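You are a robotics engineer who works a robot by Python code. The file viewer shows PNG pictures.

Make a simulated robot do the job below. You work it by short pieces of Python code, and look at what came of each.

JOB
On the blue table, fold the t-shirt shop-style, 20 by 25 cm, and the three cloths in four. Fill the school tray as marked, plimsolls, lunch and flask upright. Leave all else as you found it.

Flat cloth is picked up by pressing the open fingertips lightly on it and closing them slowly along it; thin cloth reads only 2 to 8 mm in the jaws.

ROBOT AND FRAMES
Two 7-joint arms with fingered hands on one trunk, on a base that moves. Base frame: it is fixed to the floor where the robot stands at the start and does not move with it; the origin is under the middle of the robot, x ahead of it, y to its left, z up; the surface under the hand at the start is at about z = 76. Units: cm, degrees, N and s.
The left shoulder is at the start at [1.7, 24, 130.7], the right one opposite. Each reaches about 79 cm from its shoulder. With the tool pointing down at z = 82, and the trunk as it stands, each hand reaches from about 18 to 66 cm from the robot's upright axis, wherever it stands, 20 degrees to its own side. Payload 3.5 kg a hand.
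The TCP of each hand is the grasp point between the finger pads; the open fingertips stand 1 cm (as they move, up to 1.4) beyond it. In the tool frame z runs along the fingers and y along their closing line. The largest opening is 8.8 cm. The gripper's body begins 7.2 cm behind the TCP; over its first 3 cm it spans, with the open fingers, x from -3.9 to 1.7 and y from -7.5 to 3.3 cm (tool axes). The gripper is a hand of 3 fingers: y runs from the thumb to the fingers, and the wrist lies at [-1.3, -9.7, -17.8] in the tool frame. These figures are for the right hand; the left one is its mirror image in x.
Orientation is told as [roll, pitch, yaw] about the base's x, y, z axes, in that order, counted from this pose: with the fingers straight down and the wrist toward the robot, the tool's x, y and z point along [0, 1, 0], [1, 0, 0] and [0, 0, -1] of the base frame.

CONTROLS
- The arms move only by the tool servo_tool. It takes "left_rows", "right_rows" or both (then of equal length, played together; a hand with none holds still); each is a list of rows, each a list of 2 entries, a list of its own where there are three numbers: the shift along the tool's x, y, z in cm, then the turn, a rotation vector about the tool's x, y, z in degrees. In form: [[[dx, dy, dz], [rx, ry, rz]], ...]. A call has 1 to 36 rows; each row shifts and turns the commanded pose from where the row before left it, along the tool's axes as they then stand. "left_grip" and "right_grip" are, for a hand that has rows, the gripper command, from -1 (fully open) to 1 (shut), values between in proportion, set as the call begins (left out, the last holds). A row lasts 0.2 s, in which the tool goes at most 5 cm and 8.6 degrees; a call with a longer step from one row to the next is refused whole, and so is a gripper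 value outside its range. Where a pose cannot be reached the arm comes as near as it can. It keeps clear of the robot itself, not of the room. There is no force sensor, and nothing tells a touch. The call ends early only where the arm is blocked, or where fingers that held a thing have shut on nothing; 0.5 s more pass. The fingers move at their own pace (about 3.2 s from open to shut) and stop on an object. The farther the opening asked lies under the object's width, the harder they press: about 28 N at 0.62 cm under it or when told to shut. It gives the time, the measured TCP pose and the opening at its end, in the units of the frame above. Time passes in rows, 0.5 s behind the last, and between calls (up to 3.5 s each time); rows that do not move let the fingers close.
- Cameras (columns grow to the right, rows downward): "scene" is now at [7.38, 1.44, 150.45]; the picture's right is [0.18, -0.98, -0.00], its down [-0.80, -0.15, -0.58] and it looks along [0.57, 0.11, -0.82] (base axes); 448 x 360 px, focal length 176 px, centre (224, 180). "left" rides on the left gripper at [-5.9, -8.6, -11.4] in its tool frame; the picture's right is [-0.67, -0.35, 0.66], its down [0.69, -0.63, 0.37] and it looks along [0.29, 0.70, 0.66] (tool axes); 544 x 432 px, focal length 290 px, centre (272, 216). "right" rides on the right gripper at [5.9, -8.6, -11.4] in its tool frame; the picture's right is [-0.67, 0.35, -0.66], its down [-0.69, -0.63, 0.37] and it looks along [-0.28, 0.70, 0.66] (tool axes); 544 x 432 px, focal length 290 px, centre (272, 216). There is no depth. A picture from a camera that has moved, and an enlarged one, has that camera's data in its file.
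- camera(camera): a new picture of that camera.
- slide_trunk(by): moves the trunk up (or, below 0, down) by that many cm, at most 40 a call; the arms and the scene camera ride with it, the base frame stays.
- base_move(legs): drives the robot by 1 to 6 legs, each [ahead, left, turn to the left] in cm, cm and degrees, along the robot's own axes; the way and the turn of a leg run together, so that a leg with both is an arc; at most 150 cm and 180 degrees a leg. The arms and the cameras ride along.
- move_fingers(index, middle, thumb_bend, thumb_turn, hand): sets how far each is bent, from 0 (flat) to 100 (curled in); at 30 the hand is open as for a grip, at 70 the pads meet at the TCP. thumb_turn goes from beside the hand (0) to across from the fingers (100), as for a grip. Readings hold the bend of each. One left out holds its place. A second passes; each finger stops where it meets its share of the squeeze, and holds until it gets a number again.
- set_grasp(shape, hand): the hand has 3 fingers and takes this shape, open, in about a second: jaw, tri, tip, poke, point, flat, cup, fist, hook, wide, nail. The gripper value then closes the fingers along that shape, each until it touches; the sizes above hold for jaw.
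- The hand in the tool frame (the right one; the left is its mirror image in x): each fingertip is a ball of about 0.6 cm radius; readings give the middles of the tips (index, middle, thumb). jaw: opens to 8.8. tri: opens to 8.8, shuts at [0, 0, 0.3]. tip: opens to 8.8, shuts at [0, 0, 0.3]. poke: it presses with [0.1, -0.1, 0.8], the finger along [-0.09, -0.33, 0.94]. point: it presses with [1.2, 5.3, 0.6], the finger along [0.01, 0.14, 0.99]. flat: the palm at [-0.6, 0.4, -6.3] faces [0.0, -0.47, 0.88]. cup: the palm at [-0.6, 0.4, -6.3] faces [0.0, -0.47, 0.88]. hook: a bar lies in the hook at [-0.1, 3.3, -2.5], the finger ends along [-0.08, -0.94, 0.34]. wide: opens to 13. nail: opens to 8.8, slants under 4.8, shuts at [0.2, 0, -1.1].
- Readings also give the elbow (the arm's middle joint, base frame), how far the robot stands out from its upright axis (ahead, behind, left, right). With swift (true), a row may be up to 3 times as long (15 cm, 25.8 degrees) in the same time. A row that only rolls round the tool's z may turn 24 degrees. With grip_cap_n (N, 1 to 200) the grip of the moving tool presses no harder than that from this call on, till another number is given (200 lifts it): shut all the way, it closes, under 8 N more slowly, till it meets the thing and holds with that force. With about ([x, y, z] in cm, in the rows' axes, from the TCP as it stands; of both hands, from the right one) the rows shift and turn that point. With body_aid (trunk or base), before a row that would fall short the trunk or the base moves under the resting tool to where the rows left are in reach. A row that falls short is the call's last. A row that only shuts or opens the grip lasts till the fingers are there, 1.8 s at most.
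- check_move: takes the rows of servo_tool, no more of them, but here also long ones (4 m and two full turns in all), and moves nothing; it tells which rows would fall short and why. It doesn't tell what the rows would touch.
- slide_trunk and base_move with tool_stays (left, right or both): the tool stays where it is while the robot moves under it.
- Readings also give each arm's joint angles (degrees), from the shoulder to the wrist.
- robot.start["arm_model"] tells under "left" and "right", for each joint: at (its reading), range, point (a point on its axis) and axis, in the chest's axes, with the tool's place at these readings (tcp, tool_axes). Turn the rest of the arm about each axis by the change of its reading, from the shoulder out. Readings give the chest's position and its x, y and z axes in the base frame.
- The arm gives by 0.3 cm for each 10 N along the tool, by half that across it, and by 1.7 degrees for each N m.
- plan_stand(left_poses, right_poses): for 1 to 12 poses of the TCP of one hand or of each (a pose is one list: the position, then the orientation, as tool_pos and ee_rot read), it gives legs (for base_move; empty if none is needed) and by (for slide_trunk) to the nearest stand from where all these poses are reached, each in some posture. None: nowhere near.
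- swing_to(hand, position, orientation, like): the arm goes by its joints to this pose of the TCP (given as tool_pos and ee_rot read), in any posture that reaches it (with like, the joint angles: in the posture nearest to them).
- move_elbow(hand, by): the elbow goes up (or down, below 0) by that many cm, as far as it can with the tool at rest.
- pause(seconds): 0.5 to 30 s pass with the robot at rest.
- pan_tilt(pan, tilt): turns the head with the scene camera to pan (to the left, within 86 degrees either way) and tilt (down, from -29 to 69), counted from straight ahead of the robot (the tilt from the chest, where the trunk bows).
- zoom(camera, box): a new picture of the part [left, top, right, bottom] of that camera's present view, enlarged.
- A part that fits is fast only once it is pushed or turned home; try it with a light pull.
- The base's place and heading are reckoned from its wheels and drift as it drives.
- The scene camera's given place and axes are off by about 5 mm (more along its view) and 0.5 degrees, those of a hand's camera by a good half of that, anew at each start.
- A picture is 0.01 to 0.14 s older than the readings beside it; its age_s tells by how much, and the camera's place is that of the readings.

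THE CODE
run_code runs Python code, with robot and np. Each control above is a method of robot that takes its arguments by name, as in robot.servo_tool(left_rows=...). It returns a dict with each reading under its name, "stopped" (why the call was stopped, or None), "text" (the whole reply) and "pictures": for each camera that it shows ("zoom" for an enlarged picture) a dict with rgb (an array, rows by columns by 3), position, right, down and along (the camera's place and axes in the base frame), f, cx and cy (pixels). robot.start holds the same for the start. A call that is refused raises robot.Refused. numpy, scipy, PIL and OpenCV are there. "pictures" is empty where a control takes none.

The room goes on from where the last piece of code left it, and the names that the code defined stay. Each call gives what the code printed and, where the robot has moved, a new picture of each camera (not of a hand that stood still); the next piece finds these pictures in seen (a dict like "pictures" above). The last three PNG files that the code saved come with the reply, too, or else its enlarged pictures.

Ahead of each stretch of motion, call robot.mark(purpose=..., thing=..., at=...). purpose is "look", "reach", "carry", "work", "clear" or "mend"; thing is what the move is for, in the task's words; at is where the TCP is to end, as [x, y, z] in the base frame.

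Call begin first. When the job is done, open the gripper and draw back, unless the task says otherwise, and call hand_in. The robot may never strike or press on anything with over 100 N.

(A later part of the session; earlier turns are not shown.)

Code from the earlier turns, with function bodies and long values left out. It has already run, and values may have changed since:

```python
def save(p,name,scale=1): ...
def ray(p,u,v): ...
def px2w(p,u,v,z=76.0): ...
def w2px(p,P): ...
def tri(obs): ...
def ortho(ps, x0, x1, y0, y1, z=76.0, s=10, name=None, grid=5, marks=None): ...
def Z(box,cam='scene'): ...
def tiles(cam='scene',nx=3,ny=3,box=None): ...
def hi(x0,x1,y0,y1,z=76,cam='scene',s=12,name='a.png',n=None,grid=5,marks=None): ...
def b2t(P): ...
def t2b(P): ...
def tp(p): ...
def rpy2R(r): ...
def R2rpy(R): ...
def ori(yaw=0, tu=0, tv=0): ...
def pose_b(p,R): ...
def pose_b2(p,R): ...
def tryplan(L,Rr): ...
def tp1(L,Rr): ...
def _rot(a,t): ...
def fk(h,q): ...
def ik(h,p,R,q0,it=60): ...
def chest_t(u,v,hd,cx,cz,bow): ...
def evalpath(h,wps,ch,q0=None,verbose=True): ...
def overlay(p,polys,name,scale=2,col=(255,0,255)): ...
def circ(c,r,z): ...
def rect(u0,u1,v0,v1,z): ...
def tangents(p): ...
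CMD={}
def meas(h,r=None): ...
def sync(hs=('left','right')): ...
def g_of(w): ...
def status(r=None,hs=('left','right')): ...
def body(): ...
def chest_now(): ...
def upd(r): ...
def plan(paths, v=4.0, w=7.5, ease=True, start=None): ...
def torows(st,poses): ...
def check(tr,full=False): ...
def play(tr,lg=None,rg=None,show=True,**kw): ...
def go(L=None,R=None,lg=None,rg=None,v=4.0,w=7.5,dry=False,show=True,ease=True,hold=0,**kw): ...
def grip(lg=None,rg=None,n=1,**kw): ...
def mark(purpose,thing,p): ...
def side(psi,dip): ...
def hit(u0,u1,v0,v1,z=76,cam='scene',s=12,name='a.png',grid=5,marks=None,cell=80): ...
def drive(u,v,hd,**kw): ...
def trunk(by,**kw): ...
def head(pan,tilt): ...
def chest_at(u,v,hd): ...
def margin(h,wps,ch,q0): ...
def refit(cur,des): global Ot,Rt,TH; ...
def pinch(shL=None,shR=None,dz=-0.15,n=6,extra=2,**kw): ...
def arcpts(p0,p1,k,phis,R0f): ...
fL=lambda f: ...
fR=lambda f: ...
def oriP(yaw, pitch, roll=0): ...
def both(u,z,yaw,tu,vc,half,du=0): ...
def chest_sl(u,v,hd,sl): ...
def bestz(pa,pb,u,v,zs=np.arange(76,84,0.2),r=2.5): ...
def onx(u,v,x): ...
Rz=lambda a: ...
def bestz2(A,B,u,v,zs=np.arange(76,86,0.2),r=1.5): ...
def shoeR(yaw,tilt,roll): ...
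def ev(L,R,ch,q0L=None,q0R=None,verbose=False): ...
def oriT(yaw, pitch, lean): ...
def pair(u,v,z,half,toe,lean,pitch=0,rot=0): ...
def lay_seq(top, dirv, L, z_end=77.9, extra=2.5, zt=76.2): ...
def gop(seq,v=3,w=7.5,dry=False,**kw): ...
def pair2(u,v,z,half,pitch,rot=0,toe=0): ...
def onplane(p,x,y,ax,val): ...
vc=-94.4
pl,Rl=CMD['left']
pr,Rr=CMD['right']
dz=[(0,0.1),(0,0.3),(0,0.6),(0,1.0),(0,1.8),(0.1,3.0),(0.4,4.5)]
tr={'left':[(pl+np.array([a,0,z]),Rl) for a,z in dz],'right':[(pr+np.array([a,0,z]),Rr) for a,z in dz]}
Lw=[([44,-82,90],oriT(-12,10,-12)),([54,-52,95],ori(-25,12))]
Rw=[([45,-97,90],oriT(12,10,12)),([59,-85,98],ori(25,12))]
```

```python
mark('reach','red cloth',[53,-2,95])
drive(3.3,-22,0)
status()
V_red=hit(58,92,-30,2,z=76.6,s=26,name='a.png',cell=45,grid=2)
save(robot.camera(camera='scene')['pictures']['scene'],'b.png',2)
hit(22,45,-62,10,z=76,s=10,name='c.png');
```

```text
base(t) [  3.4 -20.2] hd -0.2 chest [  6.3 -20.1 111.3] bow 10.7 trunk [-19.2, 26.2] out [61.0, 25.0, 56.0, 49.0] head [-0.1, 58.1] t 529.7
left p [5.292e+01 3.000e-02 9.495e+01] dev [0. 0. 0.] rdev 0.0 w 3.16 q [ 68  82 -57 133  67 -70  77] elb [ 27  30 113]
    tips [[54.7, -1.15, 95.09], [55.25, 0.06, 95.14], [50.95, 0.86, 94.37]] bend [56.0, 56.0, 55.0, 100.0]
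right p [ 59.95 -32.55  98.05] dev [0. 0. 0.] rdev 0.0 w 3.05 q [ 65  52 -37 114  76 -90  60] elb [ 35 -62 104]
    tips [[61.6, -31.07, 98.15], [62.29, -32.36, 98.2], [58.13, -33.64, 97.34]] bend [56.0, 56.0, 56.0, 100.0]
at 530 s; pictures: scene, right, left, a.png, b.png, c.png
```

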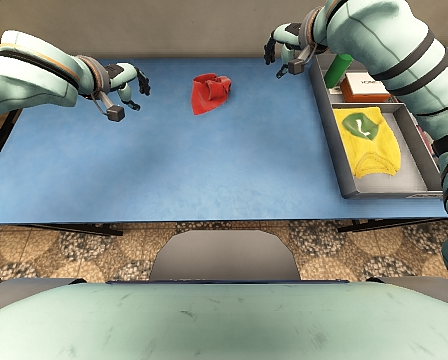

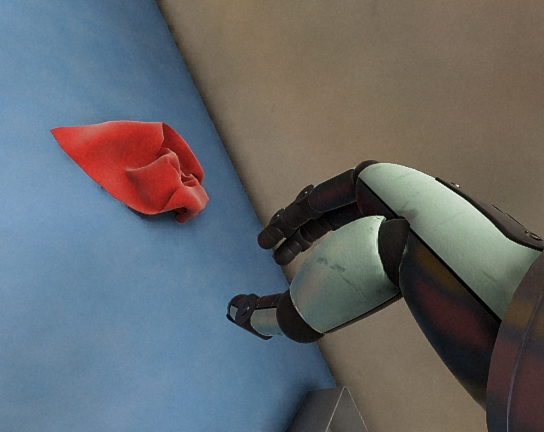

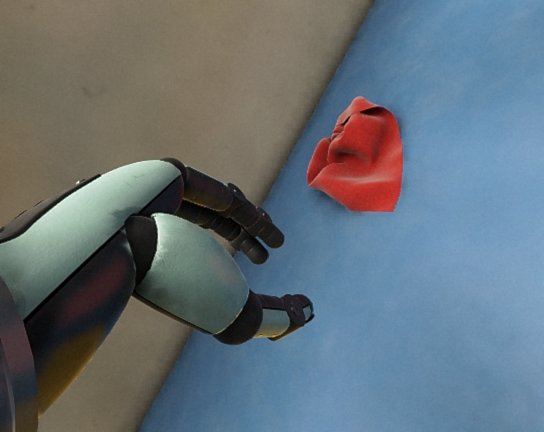

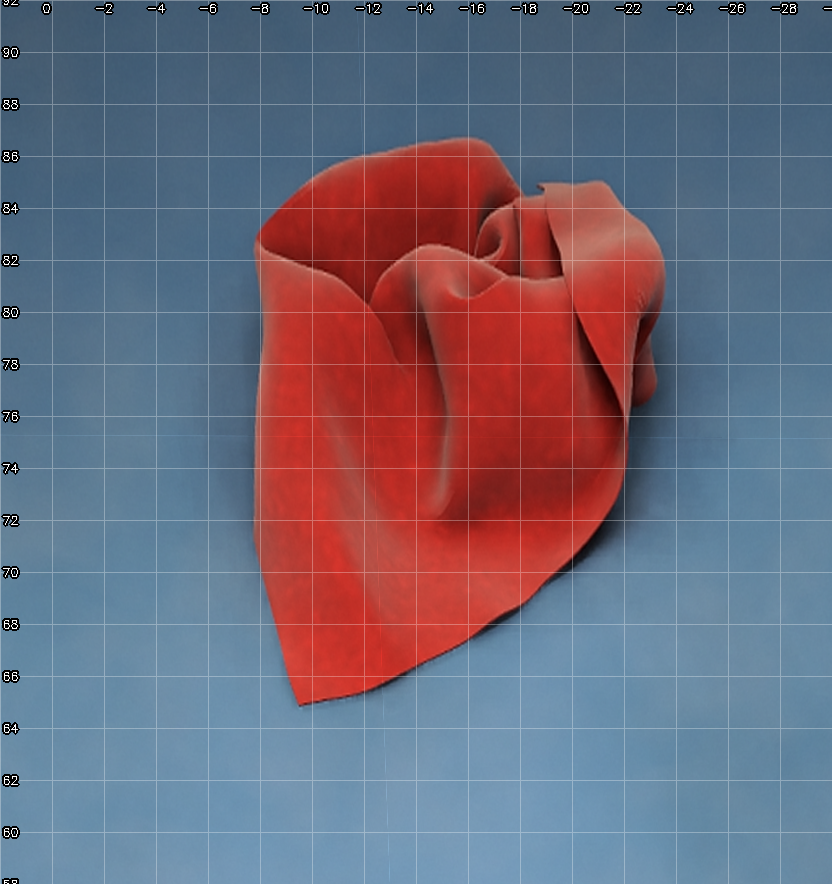

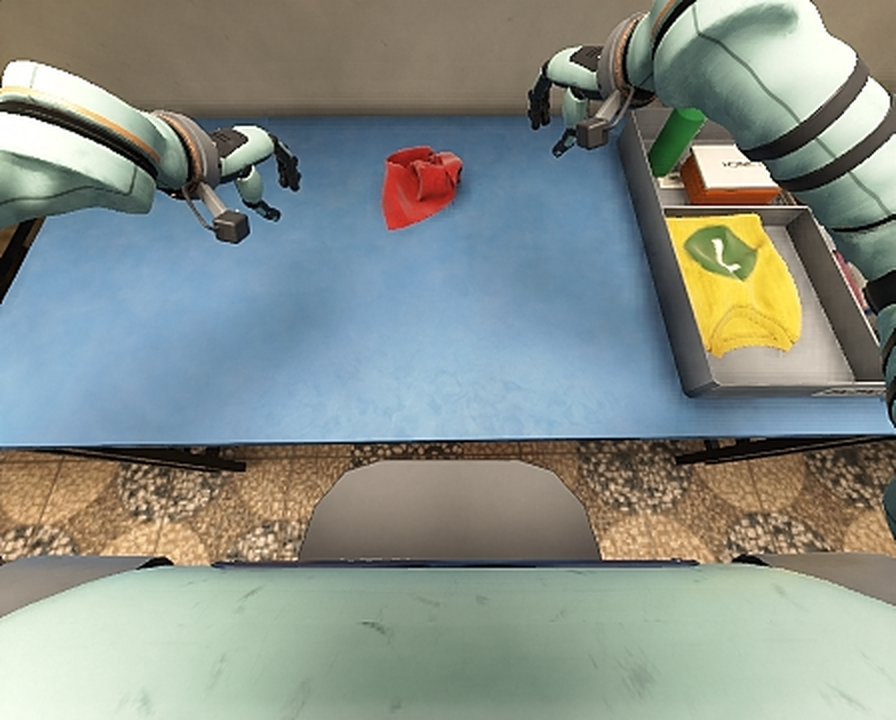

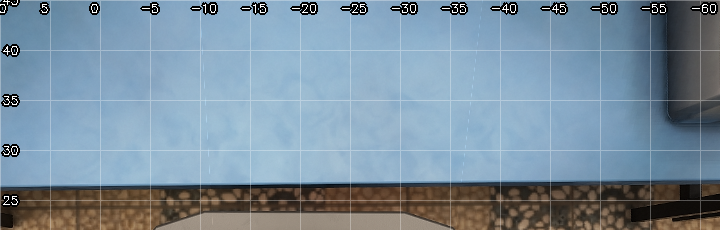

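```python
RC=oriP(14,2); C0=np.array([68.0,-10.5,76.85])
mark('reach','red cloth',C0)
Lw=[([62,-6,87],oriP(-2,6)),(C0+[0,0,3],RC)]
Rw=[([58,-32,95],ori(30,10)),([57,-32,92],ori(35,8))]
go(L=Lw+[(C0,RC)],R=Rw+[Rw[-1]],dry=True)
go(L=Lw,R=Rw,v=[4,3],lg=g_of(3.3),rg=g_of(3.3))
pL=tp(robot.camera(camera='left')['pictures']['left'])
save(pL,'b.png',1.5)
ortho(pL,60,76,-22,-4,z=76.2,s=36,name='a.png',grid=1,marks=[C0]);
save(robot.camera(camera='right')['pictures']['right'],'c.png',1.5)
```

```text
8 rows: every row is in reach
left fingertips at the last pose, as now bent (base frame): [[69.6, 3.8, 76.7], [69.0, 5.1, 76.7], [65.6, 2.4, 76.6]]
right fingertips at the last pose, as now bent (base frame): [[62.3, -18.1, 91.9], [63.3, -19.1, 92.0], [59.8, -21.6, 91.5]]
left p [ 68.   -10.53  79.88] dev [ 0.   -0.03  0.03] rdev 0.2 w 3.29 q [ 75  33 -67  76  59 -87 105] elb [ 40  11 102]
    tips [[70.29, -10.43, 79.67], [69.94, -9.12, 79.64], [65.8, -11.11, 79.61]] bend [55.0, 55.0, 55.0, 100.0]
right p [ 57.04 -32.1   91.99] dev [ 0.04 -0.1  -0.01] rdev 0.0 w 3.19 q [ 59  52 -39 116  74 -85  54] elb [ 33 -62 101]
    tips [[58.54, -30.37, 91.97], [59.44, -31.53, 91.91], [55.3, -33.38, 91.39]] bend [55.0, 55.0, 56.0, 100.0]
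at 533 s; pictures: scene, right, left, b.png, a.png, c.png
```

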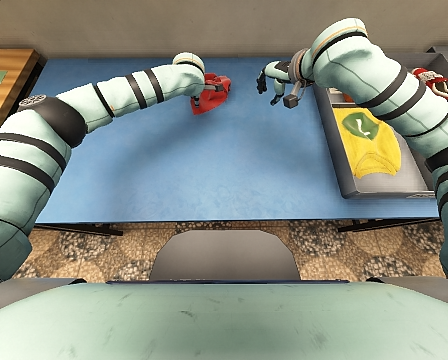

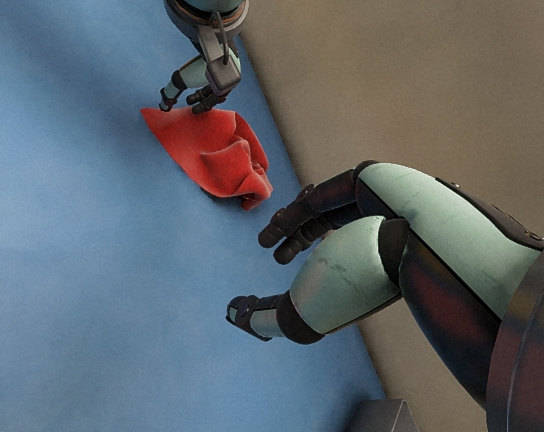

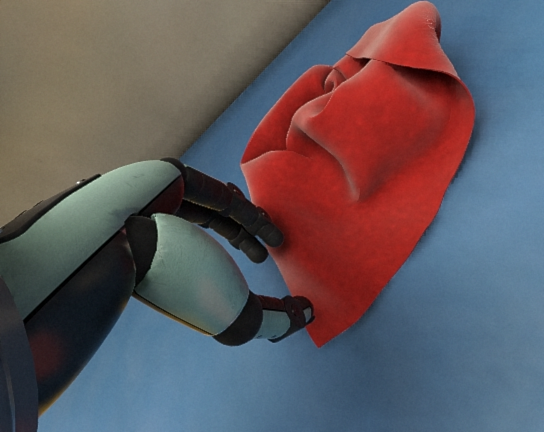

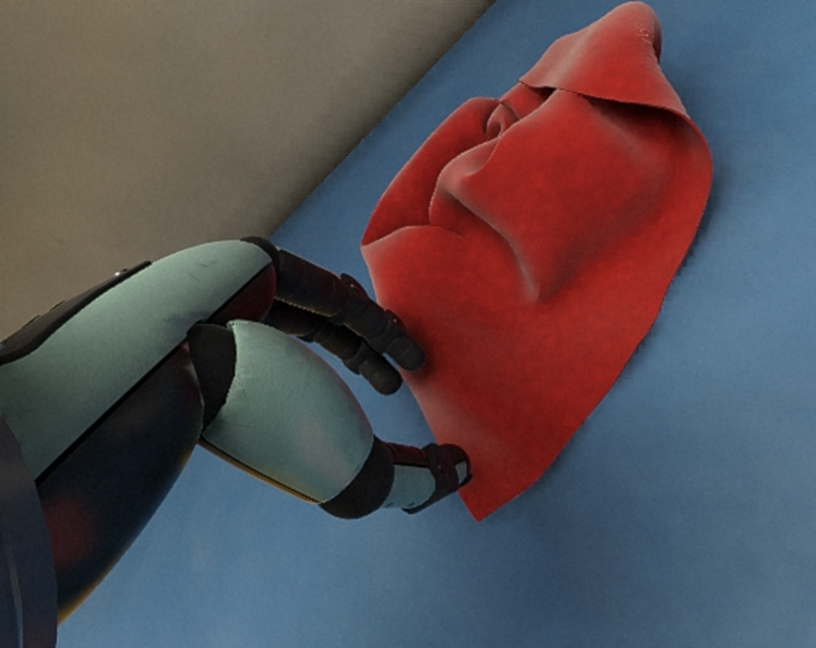

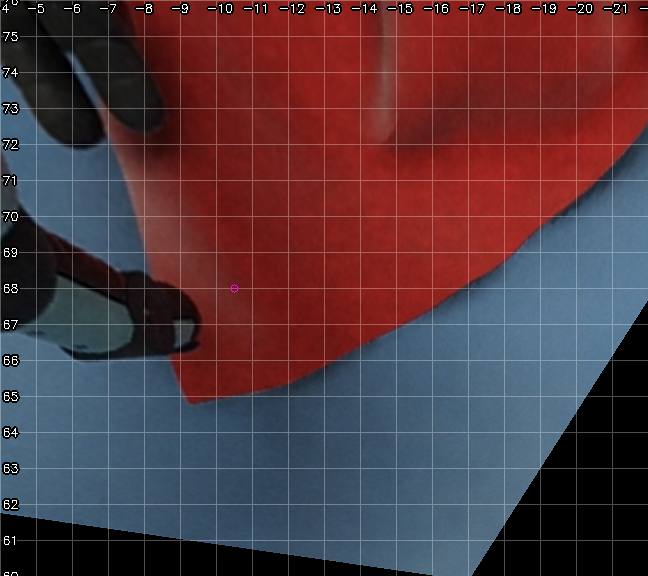

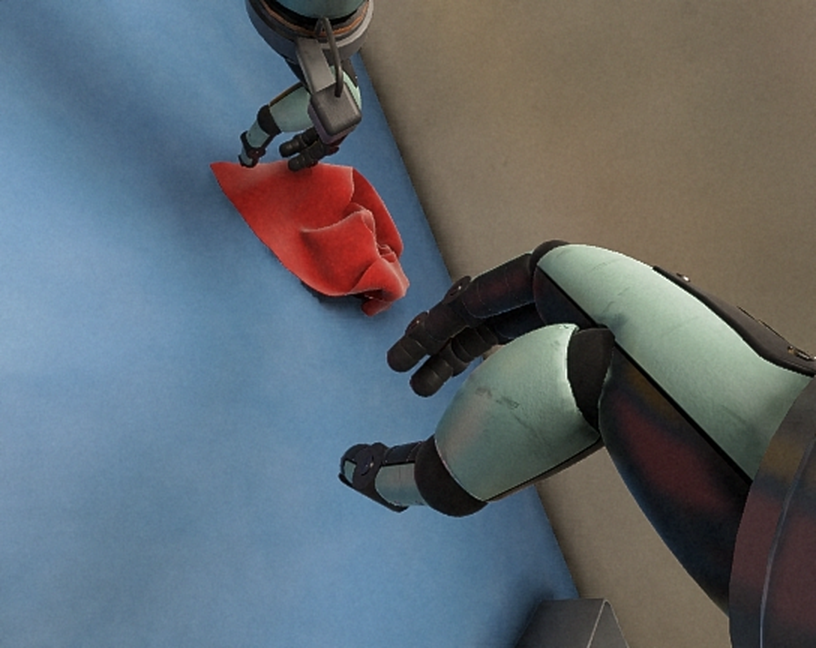

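```python
C0=np.array([67.85,-10.25,76.85])
go(L=[(C0,RC)],v=1.5)
r=pinch(0,None,dz=-0.1)
save(Z([220,200,420,360],'left'),'b.png',1.5)
save(Z([110,70,260,190],'right'),'c.png',1.5)
```

```text
left p [ 67.85 -10.33  77.09] dev [ 0.   -0.08  0.24] rdev 0.2 w 3.32 q [ 73  32 -68  74  55 -83 104] elb [ 39  10 100]
    tips [[70.14, -10.23, 76.88], [69.79, -8.92, 76.85], [65.64, -10.9, 76.82]] bend [55.0, 55.0, 54.0, 100.0]
left p [ 67.9  -10.3   77.09] dev [ 0.05 -0.05  0.34] rdev 0.1 w 0.0 q [ 73  32 -68  74  55 -83 104] elb [ 39  10 100]
    tips [[68.04, -10.86, 76.75], [67.48, -9.48, 76.73], [67.23, -10.34, 76.91]] bend [71.0, 72.0, 70.0, 100.0]
at 538 s; pictures: scene, left, b.png, c.png
```

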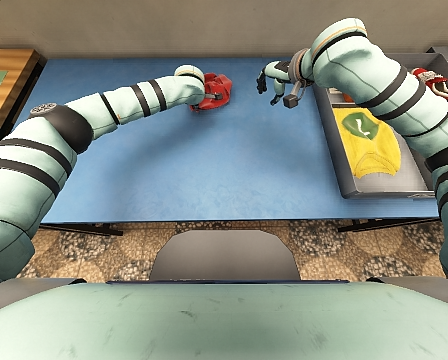

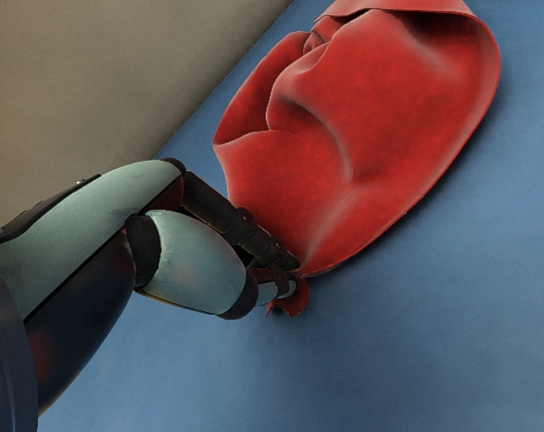

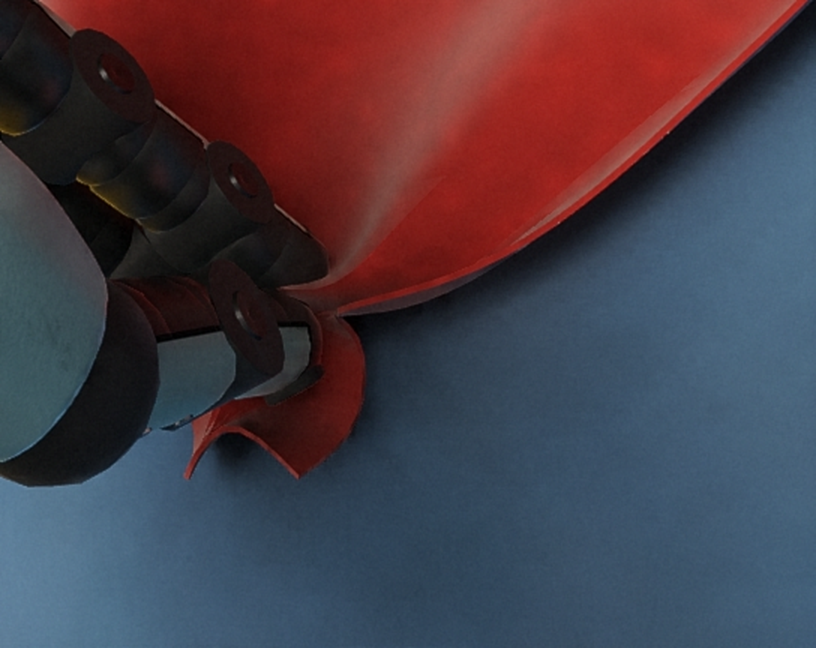

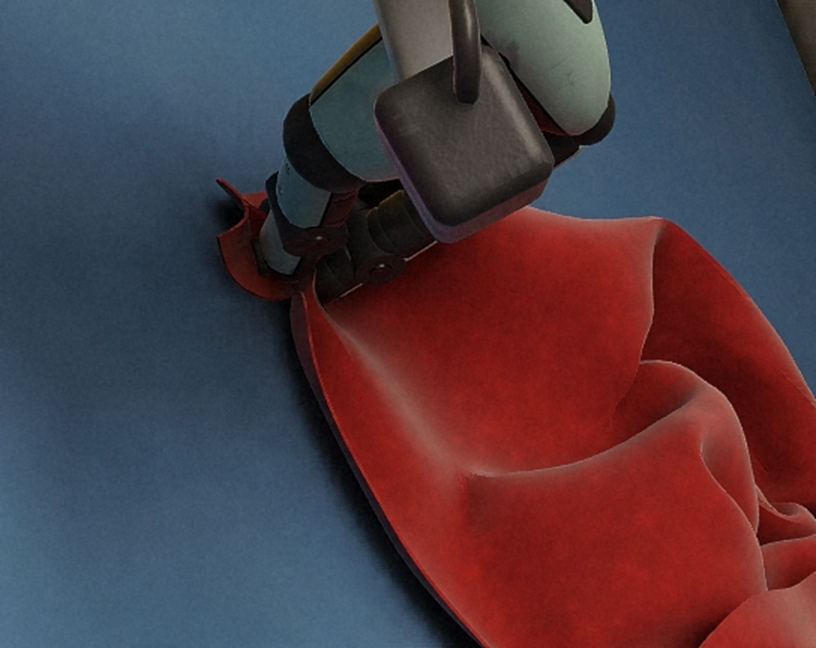

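```python
mark('work','red cloth',[48,0,88])
p0=CMD['left'][0].copy()
Lw=[(p0+[-1,0.3,4],oriP(14,5)),([60,-7,90],oriP(12,14)),([52,-2,92],oriP(8,16))]
go(L=Lw,dry=True); go(L=Lw,v=3)
save(robot.camera(camera='left')['pictures']['left'],'b.png',1.5)
save(robot.camera(camera='right')['pictures']['right'],'c.png',1.5)
save(Z([140,60,260,160]),'a.png',2)
```

```text
8 rows: every row is in reach
left fingertips at the last pose, as now bent (base frame): [[50.4, 7.9, 91.8], [49.7, 9.1, 91.7], [49.5, 8.2, 91.7]]
left p [51.99 -2.05 92.07] dev [-0.01 -0.05  0.07] rdev 0.4 w 0.0 q [  67   66  -61  138   64 -115  129] elb [ 32  25 107]
    tips [[52.16, -2.61, 91.74], [51.72, -1.24, 91.72], [51.38, -2.01, 91.73]] bend [71.0, 72.0, 70.0, 100.0]
at 541 s; pictures: scene, left, b.png, c.png, a.png
```

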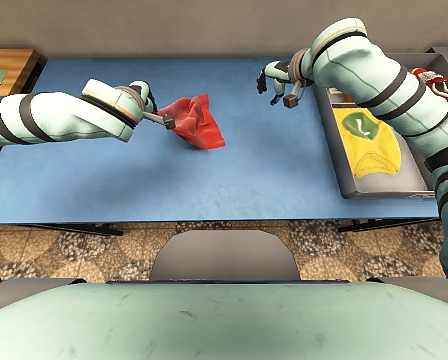

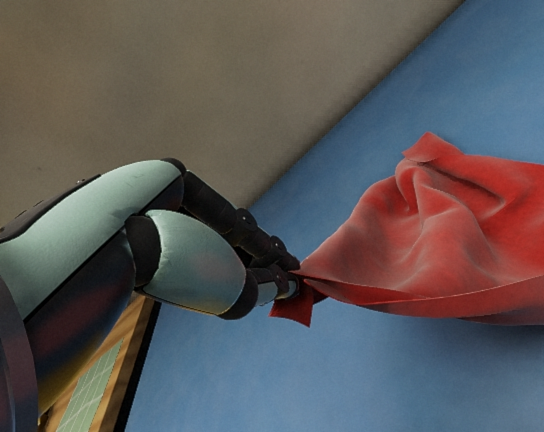

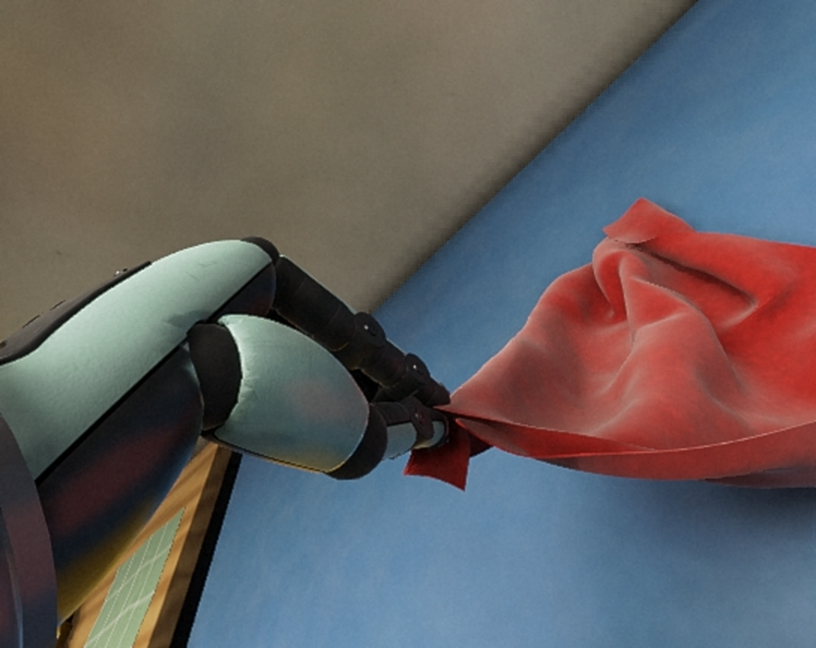

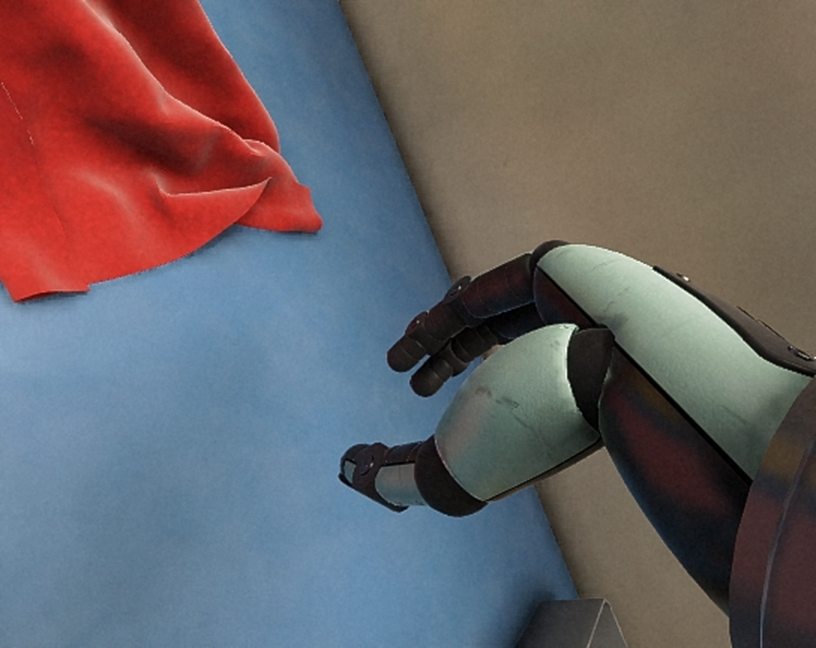

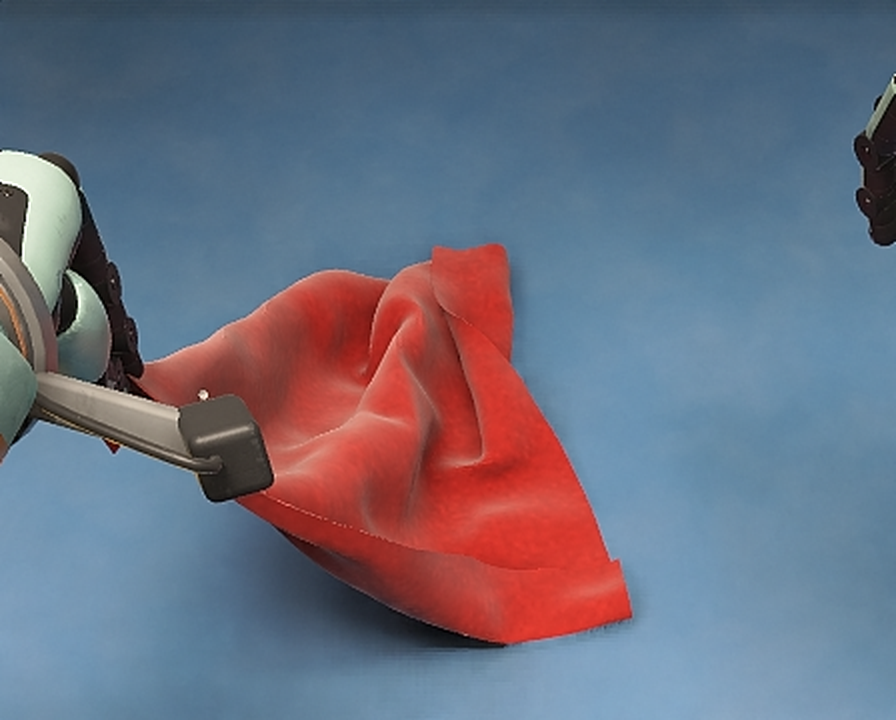

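```python
ts=hit(44,78,-30,2,z=76.3,s=26,name='a.png',cell=45,grid=2)
save(Z([0,110,140,222],'right'),'c.png',1.5)
save(Z([195,125,235,157]),'b.png',2)
```

```text
at 541 s; pictures: a.png, c.png, b.png
```

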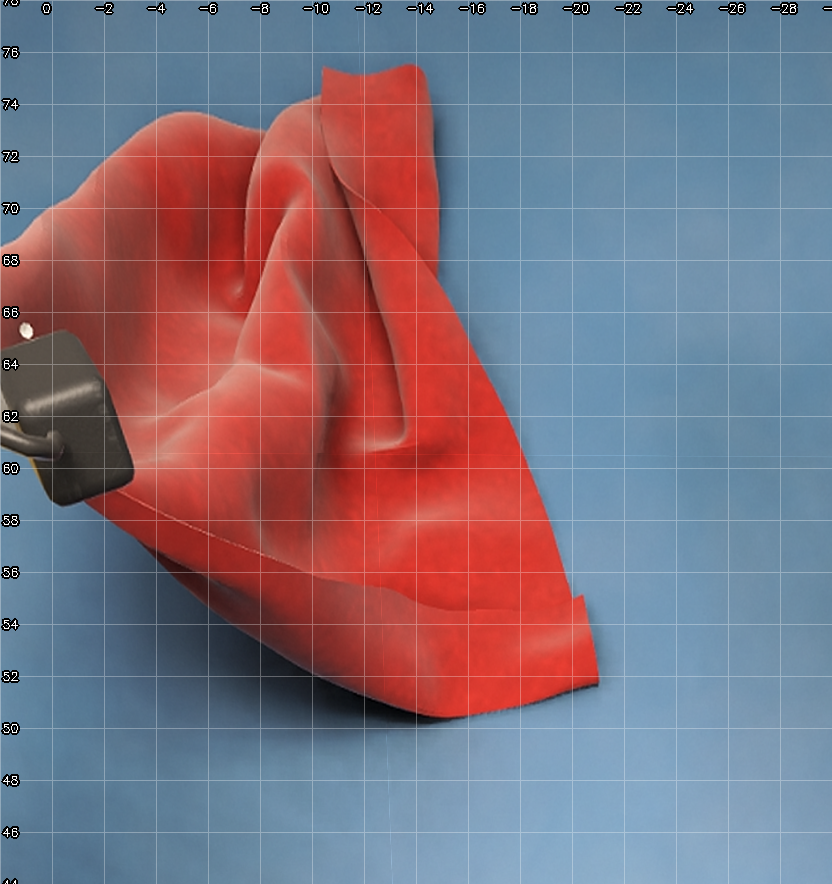

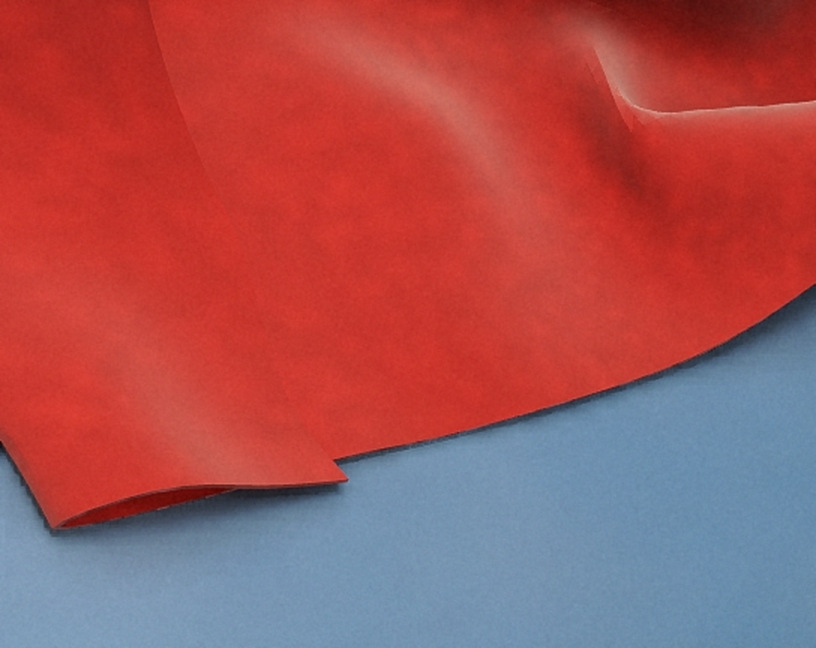

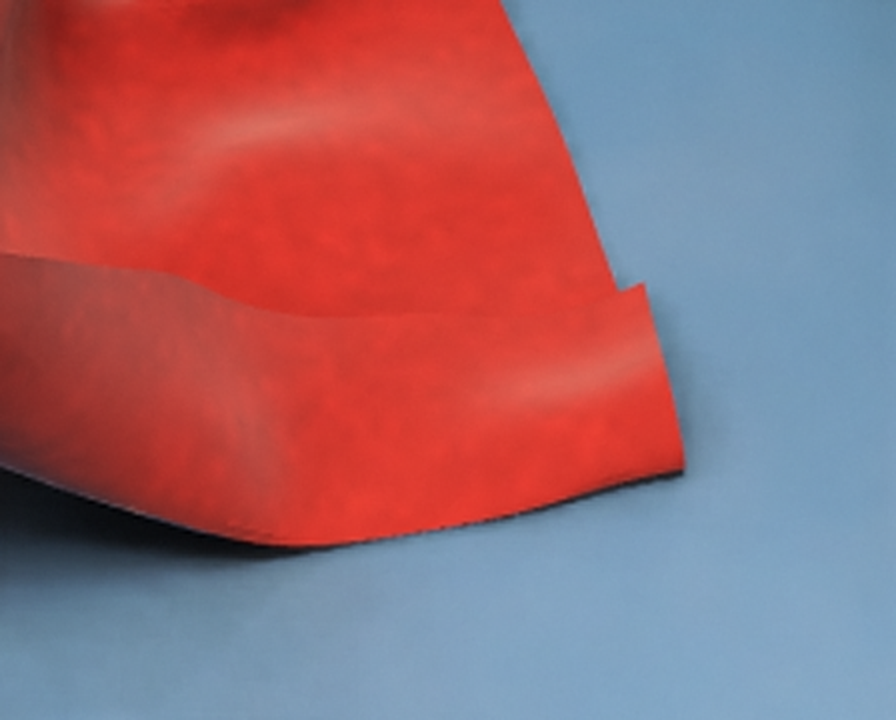

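```python
mark('work','red cloth',[31,-3,87])
drive(-8.8,-20.2,0)
Lw=[([31,-3.5,87.5],oriP(5,10))]
Rw=[([43,-31,90],ori(35,6))]
go(L=Lw,R=Rw,dry=True); go(L=Lw,R=Rw,v=2.5)
ts=hit(24,70,-32,4,z=76.3,s=20,name='a.png',cell=55,grid=2)
save(robot.camera(camera='left')['pictures']['left'],'b.png',1.5)
save(robot.camera(camera='right')['pictures']['right'],'c.png',1.5)
```

```text
base(t) [ -8.4 -20. ] hd 0.2 chest [ -5.7 -20.3 111.2] bow 10.7 trunk [-19.1, 26.3] out [59.0, 26.0, 52.0, 49.0] head [-0.1, 58.1] t 542.5
4 rows: left hand would fall short: row 3, 4 (row 3: joint 4 at its end (1 is at the shoulder); short by 2.0 cm and 1.0 degrees; the last pose is in reach with the trunk moved by 5.0 cm; with body_aid the robot looks for a place from which the rows are in reach)
left fingertips at the last pose, as now bent (base frame): [[30.0, 2.0, 87.2], [29.4, 3.3, 87.1], [29.2, 2.4, 87.2]]
right fingertips at the last pose, as now bent (base frame): [[48.4, -20.0, 89.9], [49.4, -20.9, 89.9], [45.7, -23.6, 89.5]]
6 rows: left hand would fall short: row 4, 5, 6 (row 4: joint 4 at its end (1 is at the shoulder); short by 0.6 cm and 0.0 degrees; the last pose is in reach with the trunk moved by 5.0 cm; with body_aid the robot looks for a place from which the rows are in reach)
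left fingertips at the last pose, as now bent (base frame): [[30.0, 2.0, 87.2], [29.3, 3.3, 87.1], [29.2, 2.4, 87.2]]
right fingertips at the last pose, as now bent (base frame): [[48.4, -20.0, 89.9], [49.4, -20.9, 89.9], [45.7, -23.6, 89.5]]
Traceback (most recent call last):
  File "code188", line 5, in <module>
    go(L=Lw,R=Rw,dry=True); go(L=Lw,R=Rw,v=2.5)
                            ~~^^^^^^^^^^^^^^^^^
  File "code11", line 80, in go
    if not ok: raise RuntimeError('not reachable')
               ^^^^^^^^^^^^^^^^^^^^^^^^^^^^^^^^^^^
RuntimeError: not reachable
at 543 s; pictures: scene, right, left
```

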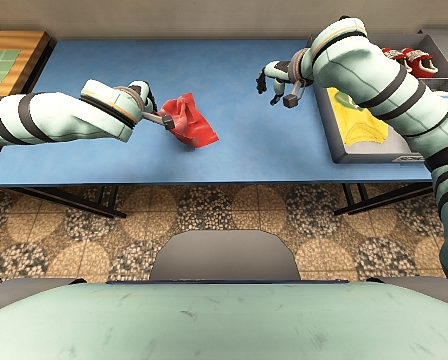

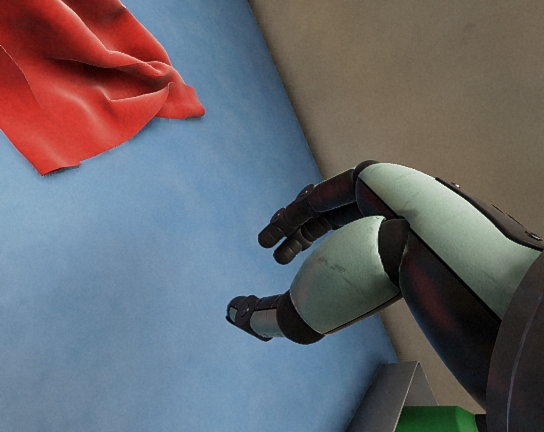

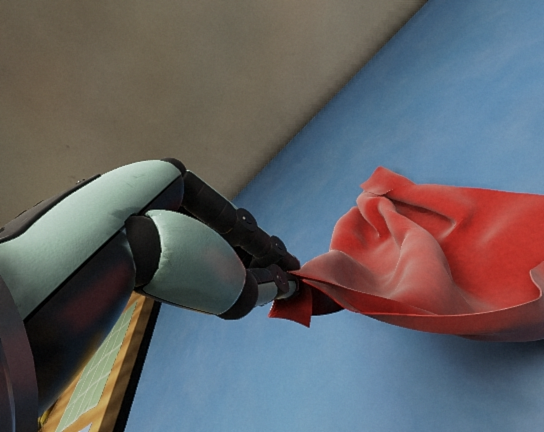

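```python
mark('work','red cloth',[45,-10,114])
Lw=[([43,-7,103],oriP(5,30)),([45,-10,114],oriP(0,45))]
Rw=[([45,-31,96],oriP(50,15)),([43,-28,93],oriP(72,25))]
go(L=Lw,R=Rw,dry=True); go(L=Lw,R=Rw,v=3)
head(0,45)
save(robot.camera(camera='scene')['pictures']['scene'],'a.png',2)
save(robot.camera(camera='left')['pictures']['left'],'b.png',1.5)
save(robot.camera(camera='right')['pictures']['right'],'c.png',1.5)
```

```text
8 rows: every row is in reach
left fingertips at the last pose, as now bent (base frame): [[45.1, -1.4, 113.8], [44.7, -0.1, 113.6], [44.5, -0.9, 113.4]]
right fingertips at the last pose, as now bent (base frame): [[46.3, -16.8, 93.7], [47.7, -16.9, 93.6], [46.4, -21.0, 91.8]]
left p [ 45.   -10.06 114.06] dev [ 0.   -0.06  0.06] rdev 0.1 w 0.0 q [  89   57  -53  133   62 -122  122] elb [ 26  19 114]
    tips [[45.1, -10.51, 113.73], [45.04, -9.22, 113.67], [44.64, -9.94, 113.47]] bend [71.0, 72.0, 70.0, 100.0]
right p [ 42.94 -28.03  93.01] dev [-0.06 -0.03  0.01] rdev 0.2 w 3.19 q [ 48  47 -27 107 106 -64 -11] elb [ 19 -62  96]
    tips [[43.05, -25.86, 93.73], [44.48, -26.19, 93.6], [42.38, -29.8, 91.75]] bend [55.0, 55.0, 56.0, 100.0]
at 548 s; pictures: scene, right, left, a.png, b.png, c.png
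```

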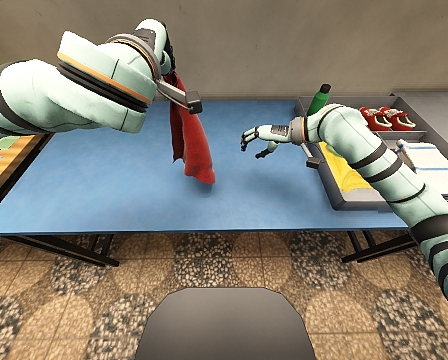

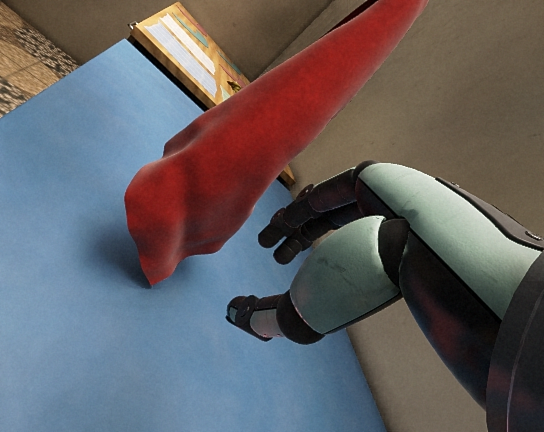

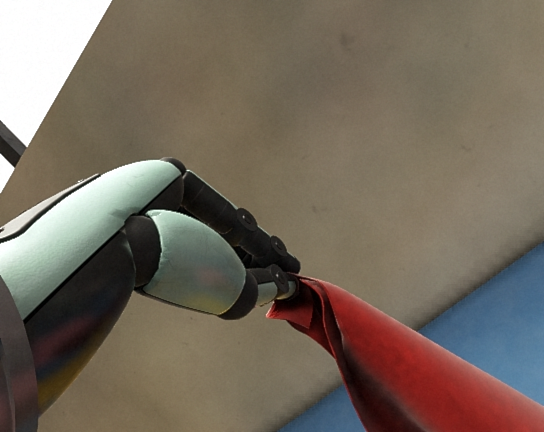

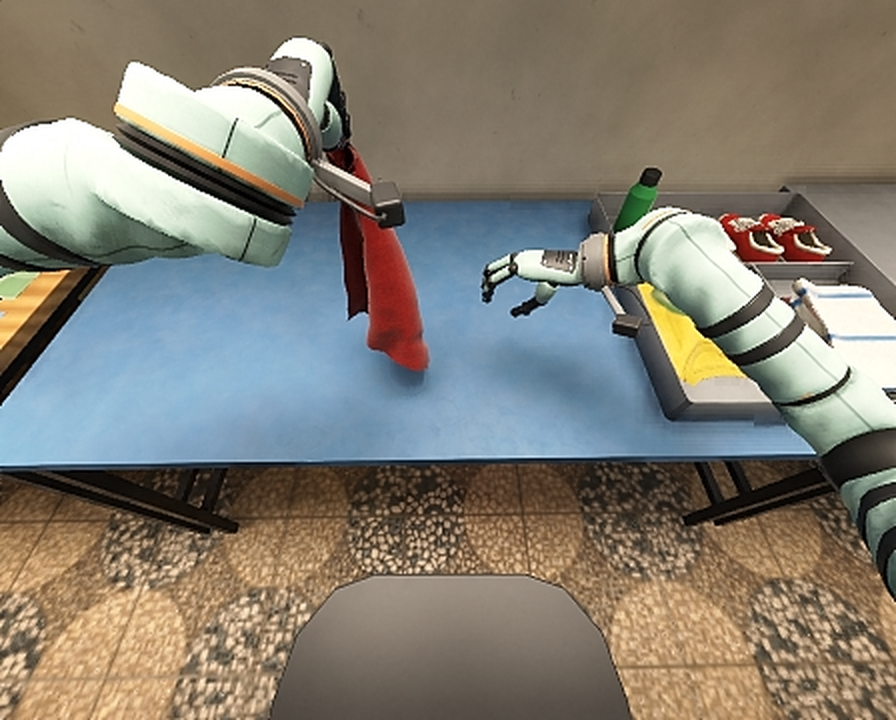

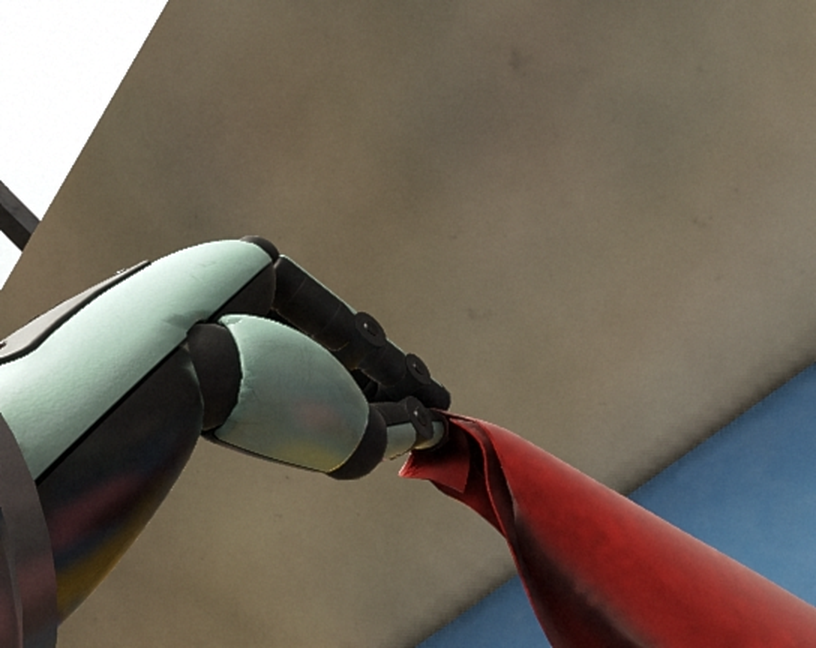

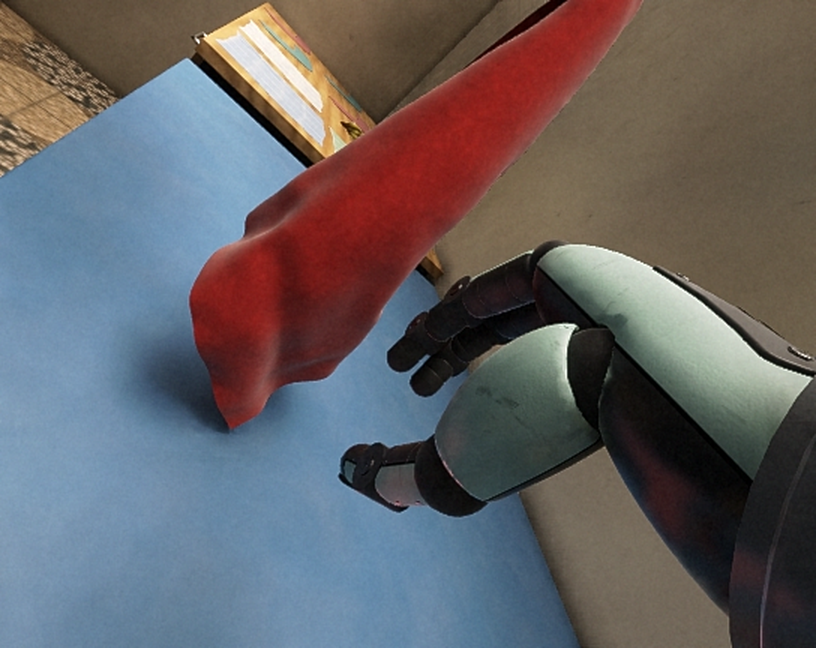

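```python
save(Z([150,120,240,192]),'a.png',2)
save(Z([150,62,225,122]),'b.png',2)
save(Z([250,250,450,410],'left'),'c.png',1.5)
```

```text
at 550 s; pictures: a.png, b.png, c.png
```

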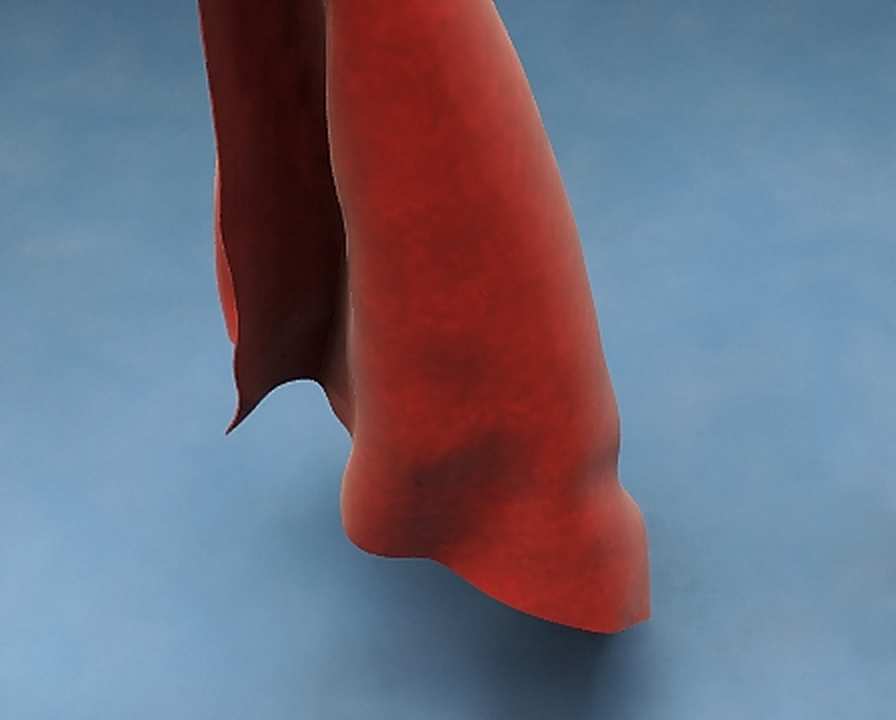

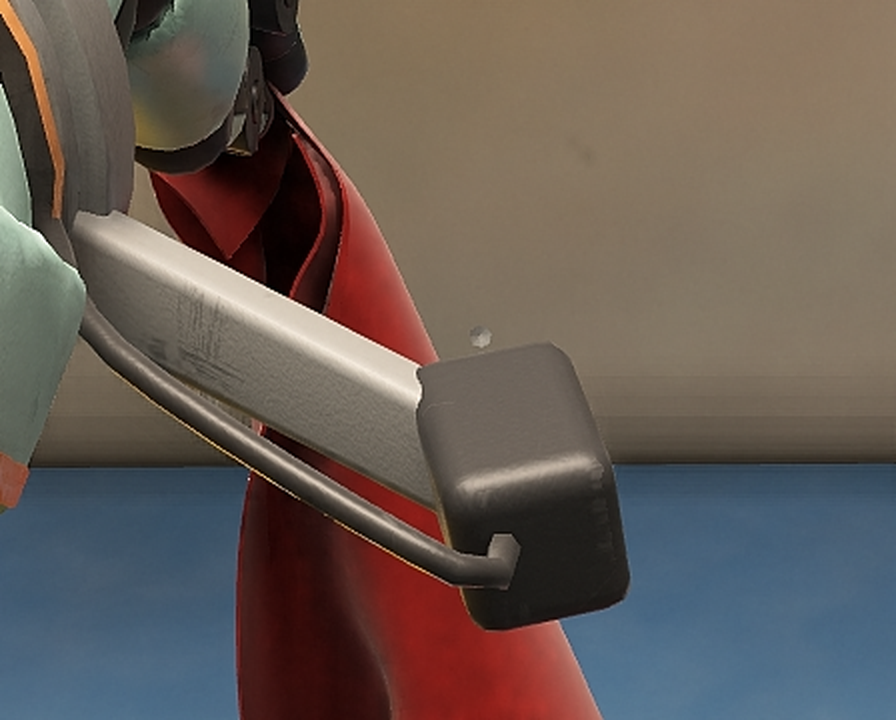

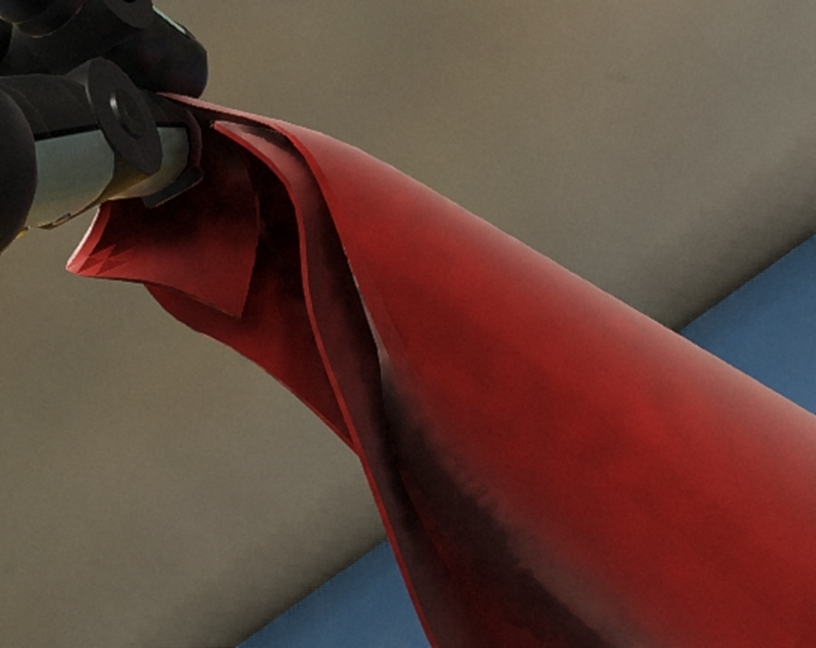

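```python
zs=tp(Z([150,120,240,192])); o,d=ray(zs,228/2,433/2); d=d/np.linalg.norm(d)
for s in np.arange(45,75,3):
    X=o+d*s; print(np.round(X,1), round(np.linalg.norm(X-CMD['left'][0]),1))
Lw=[([45,-15,115.5],oriP(-45,38)),([45,-20,115.5],oriP(-90,30))]
Rw=[([43,-36,94],oriP(72,25)),([43,-41,94],oriP(72,25))]
go(L=Lw,R=Rw,dry=True)
```

```text
[36.1 -8.  96.8] 19.5
[37.9 -7.2 94.6] 20.9
[39.8 -6.4 92.4] 22.6
[41.6 -5.6 90.1] 24.5
[43.4 -4.7 87.9] 26.7
[45.3 -3.9 85.7] 29.0
[47.1 -3.1 83.5] 31.4
[49.  -2.3 81.2] 33.9
[50.8 -1.4 79. ] 36.5
[52.6 -0.6 76.8] 39.1
14 rows: every row is in reach
left fingertips at the last pose, as now bent (base frame): [[46.4, -10.9, 115.3], [47.8, -10.5, 115.1], [46.9, -10.2, 115.0]]
right fingertips at the last pose, as now bent (base frame): [[49.0, -29.5, 94.7], [50.4, -29.7, 94.6], [49.1, -33.7, 92.8]]
at 550 s; pictures: scene, 1330_zoom.png
```

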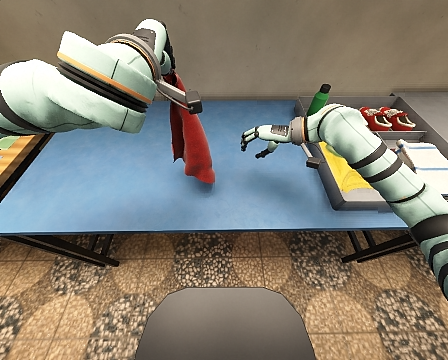

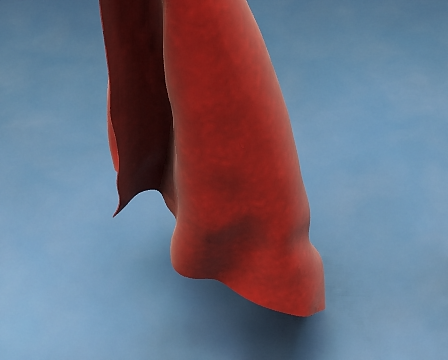

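```python
ch=chest_now(); qLn=[89,57,-53,133,62,-122,122]; qRn=[48,47,-27,107,106,-64,-11]
for v_ in (-10,-3):
  for yaw in (30,45,60,75):
    for pt in (25,45,60):
        print(v_,yaw,pt,ev([([45,v_,115],oriP(yaw/2,pt)),([47,v_,115],oriP(yaw,pt))],None,ch,qLn,None),end=' | ')
    print()
for psi in (0,20,40,60):
    for dip in (20,45):
        print(psi,dip,ev(None,[([38,-18,90],side(psi,dip)),([43,-10,90],side(psi,dip))],ch,None,qRn),ev(None,[([38,-18,90],side(psi,dip)@np.diag([-1,-1,1])),([43,-10,90],side(psi,dip)@np.diag([-1,-1,1]))],ch,None,qRn))
```

```text
-10 30 25 [('l', [0.0, 0.0])] | -10 30 45 [('l', [0.0, 3.3])] | -10 30 60 [('l', [0.0, 0.0])] | 
-10 45 25 [('l', [0.0, 0.0])] | -10 45 45 [('l', [6.6, 12.5])] | -10 45 60 [('l', [2.7, 6.9])] | 
-10 60 25 [('l', [0.0, 0.0])] | -10 60 45 [('l', [8.9, 17.4])] | -10 60 60 [('l', [0.0, 0.0])] | 
-10 75 25 [('l', [0.0, 0.0])] | -10 75 45 [('l', [11.2, 5.0])] | -10 75 60 [('l', [0.0, 0.0])] | 
-3 30 25 [('l', [0.0, 0.0])] | -3 30 45 [('l', [0.0, 3.6])] | -3 30 60 [('l', [0.0, 0.0])] | 
-3 45 25 [('l', [0.0, 0.0])] | -3 45 45 [('l', [0.0, 5.0])] | -3 45 60 [('l', [0.0, 0.0])] | 
-3 60 25 [('l', [0.0, 7.6])] | -3 60 45 [('l', [3.3, 11.3])] | -3 60 60 [('l', [0.0, 0.0])] | 
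-3 75 25 [('l', [0.0, 0.0])] | -3 75 45 [('l', [5.2, 0.0])] | -3 75 60 [('l', [0.0, 0.0])] | 
0 20 [('r', [5.4, 9.1])] [('r', [0.0, 0.0])]
0 45 [('r', [8.2, 11.5])] [('r', [0.0, 0.0])]
20 20 [('r', [0.0, 0.9])] [('r', [0.0, 0.0])]
20 45 [('r', [0.0, 3.3])] [('r', [0.0, 0.0])]
40 20 [('r', [0.0, 0.0])] [('r', [0.0, 0.0])]
40 45 [('r', [0.0, 0.0])] [('r', [0.0, 0.0])]
60 20 [('r', [0.0, 0.0])] [('r', [0.0, 0.0])]
60 45 [('r', [0.0, 0.0])] [('r', [0.0, 0.0])]
at 550 s; pictures: none, as the robot has not moved
```

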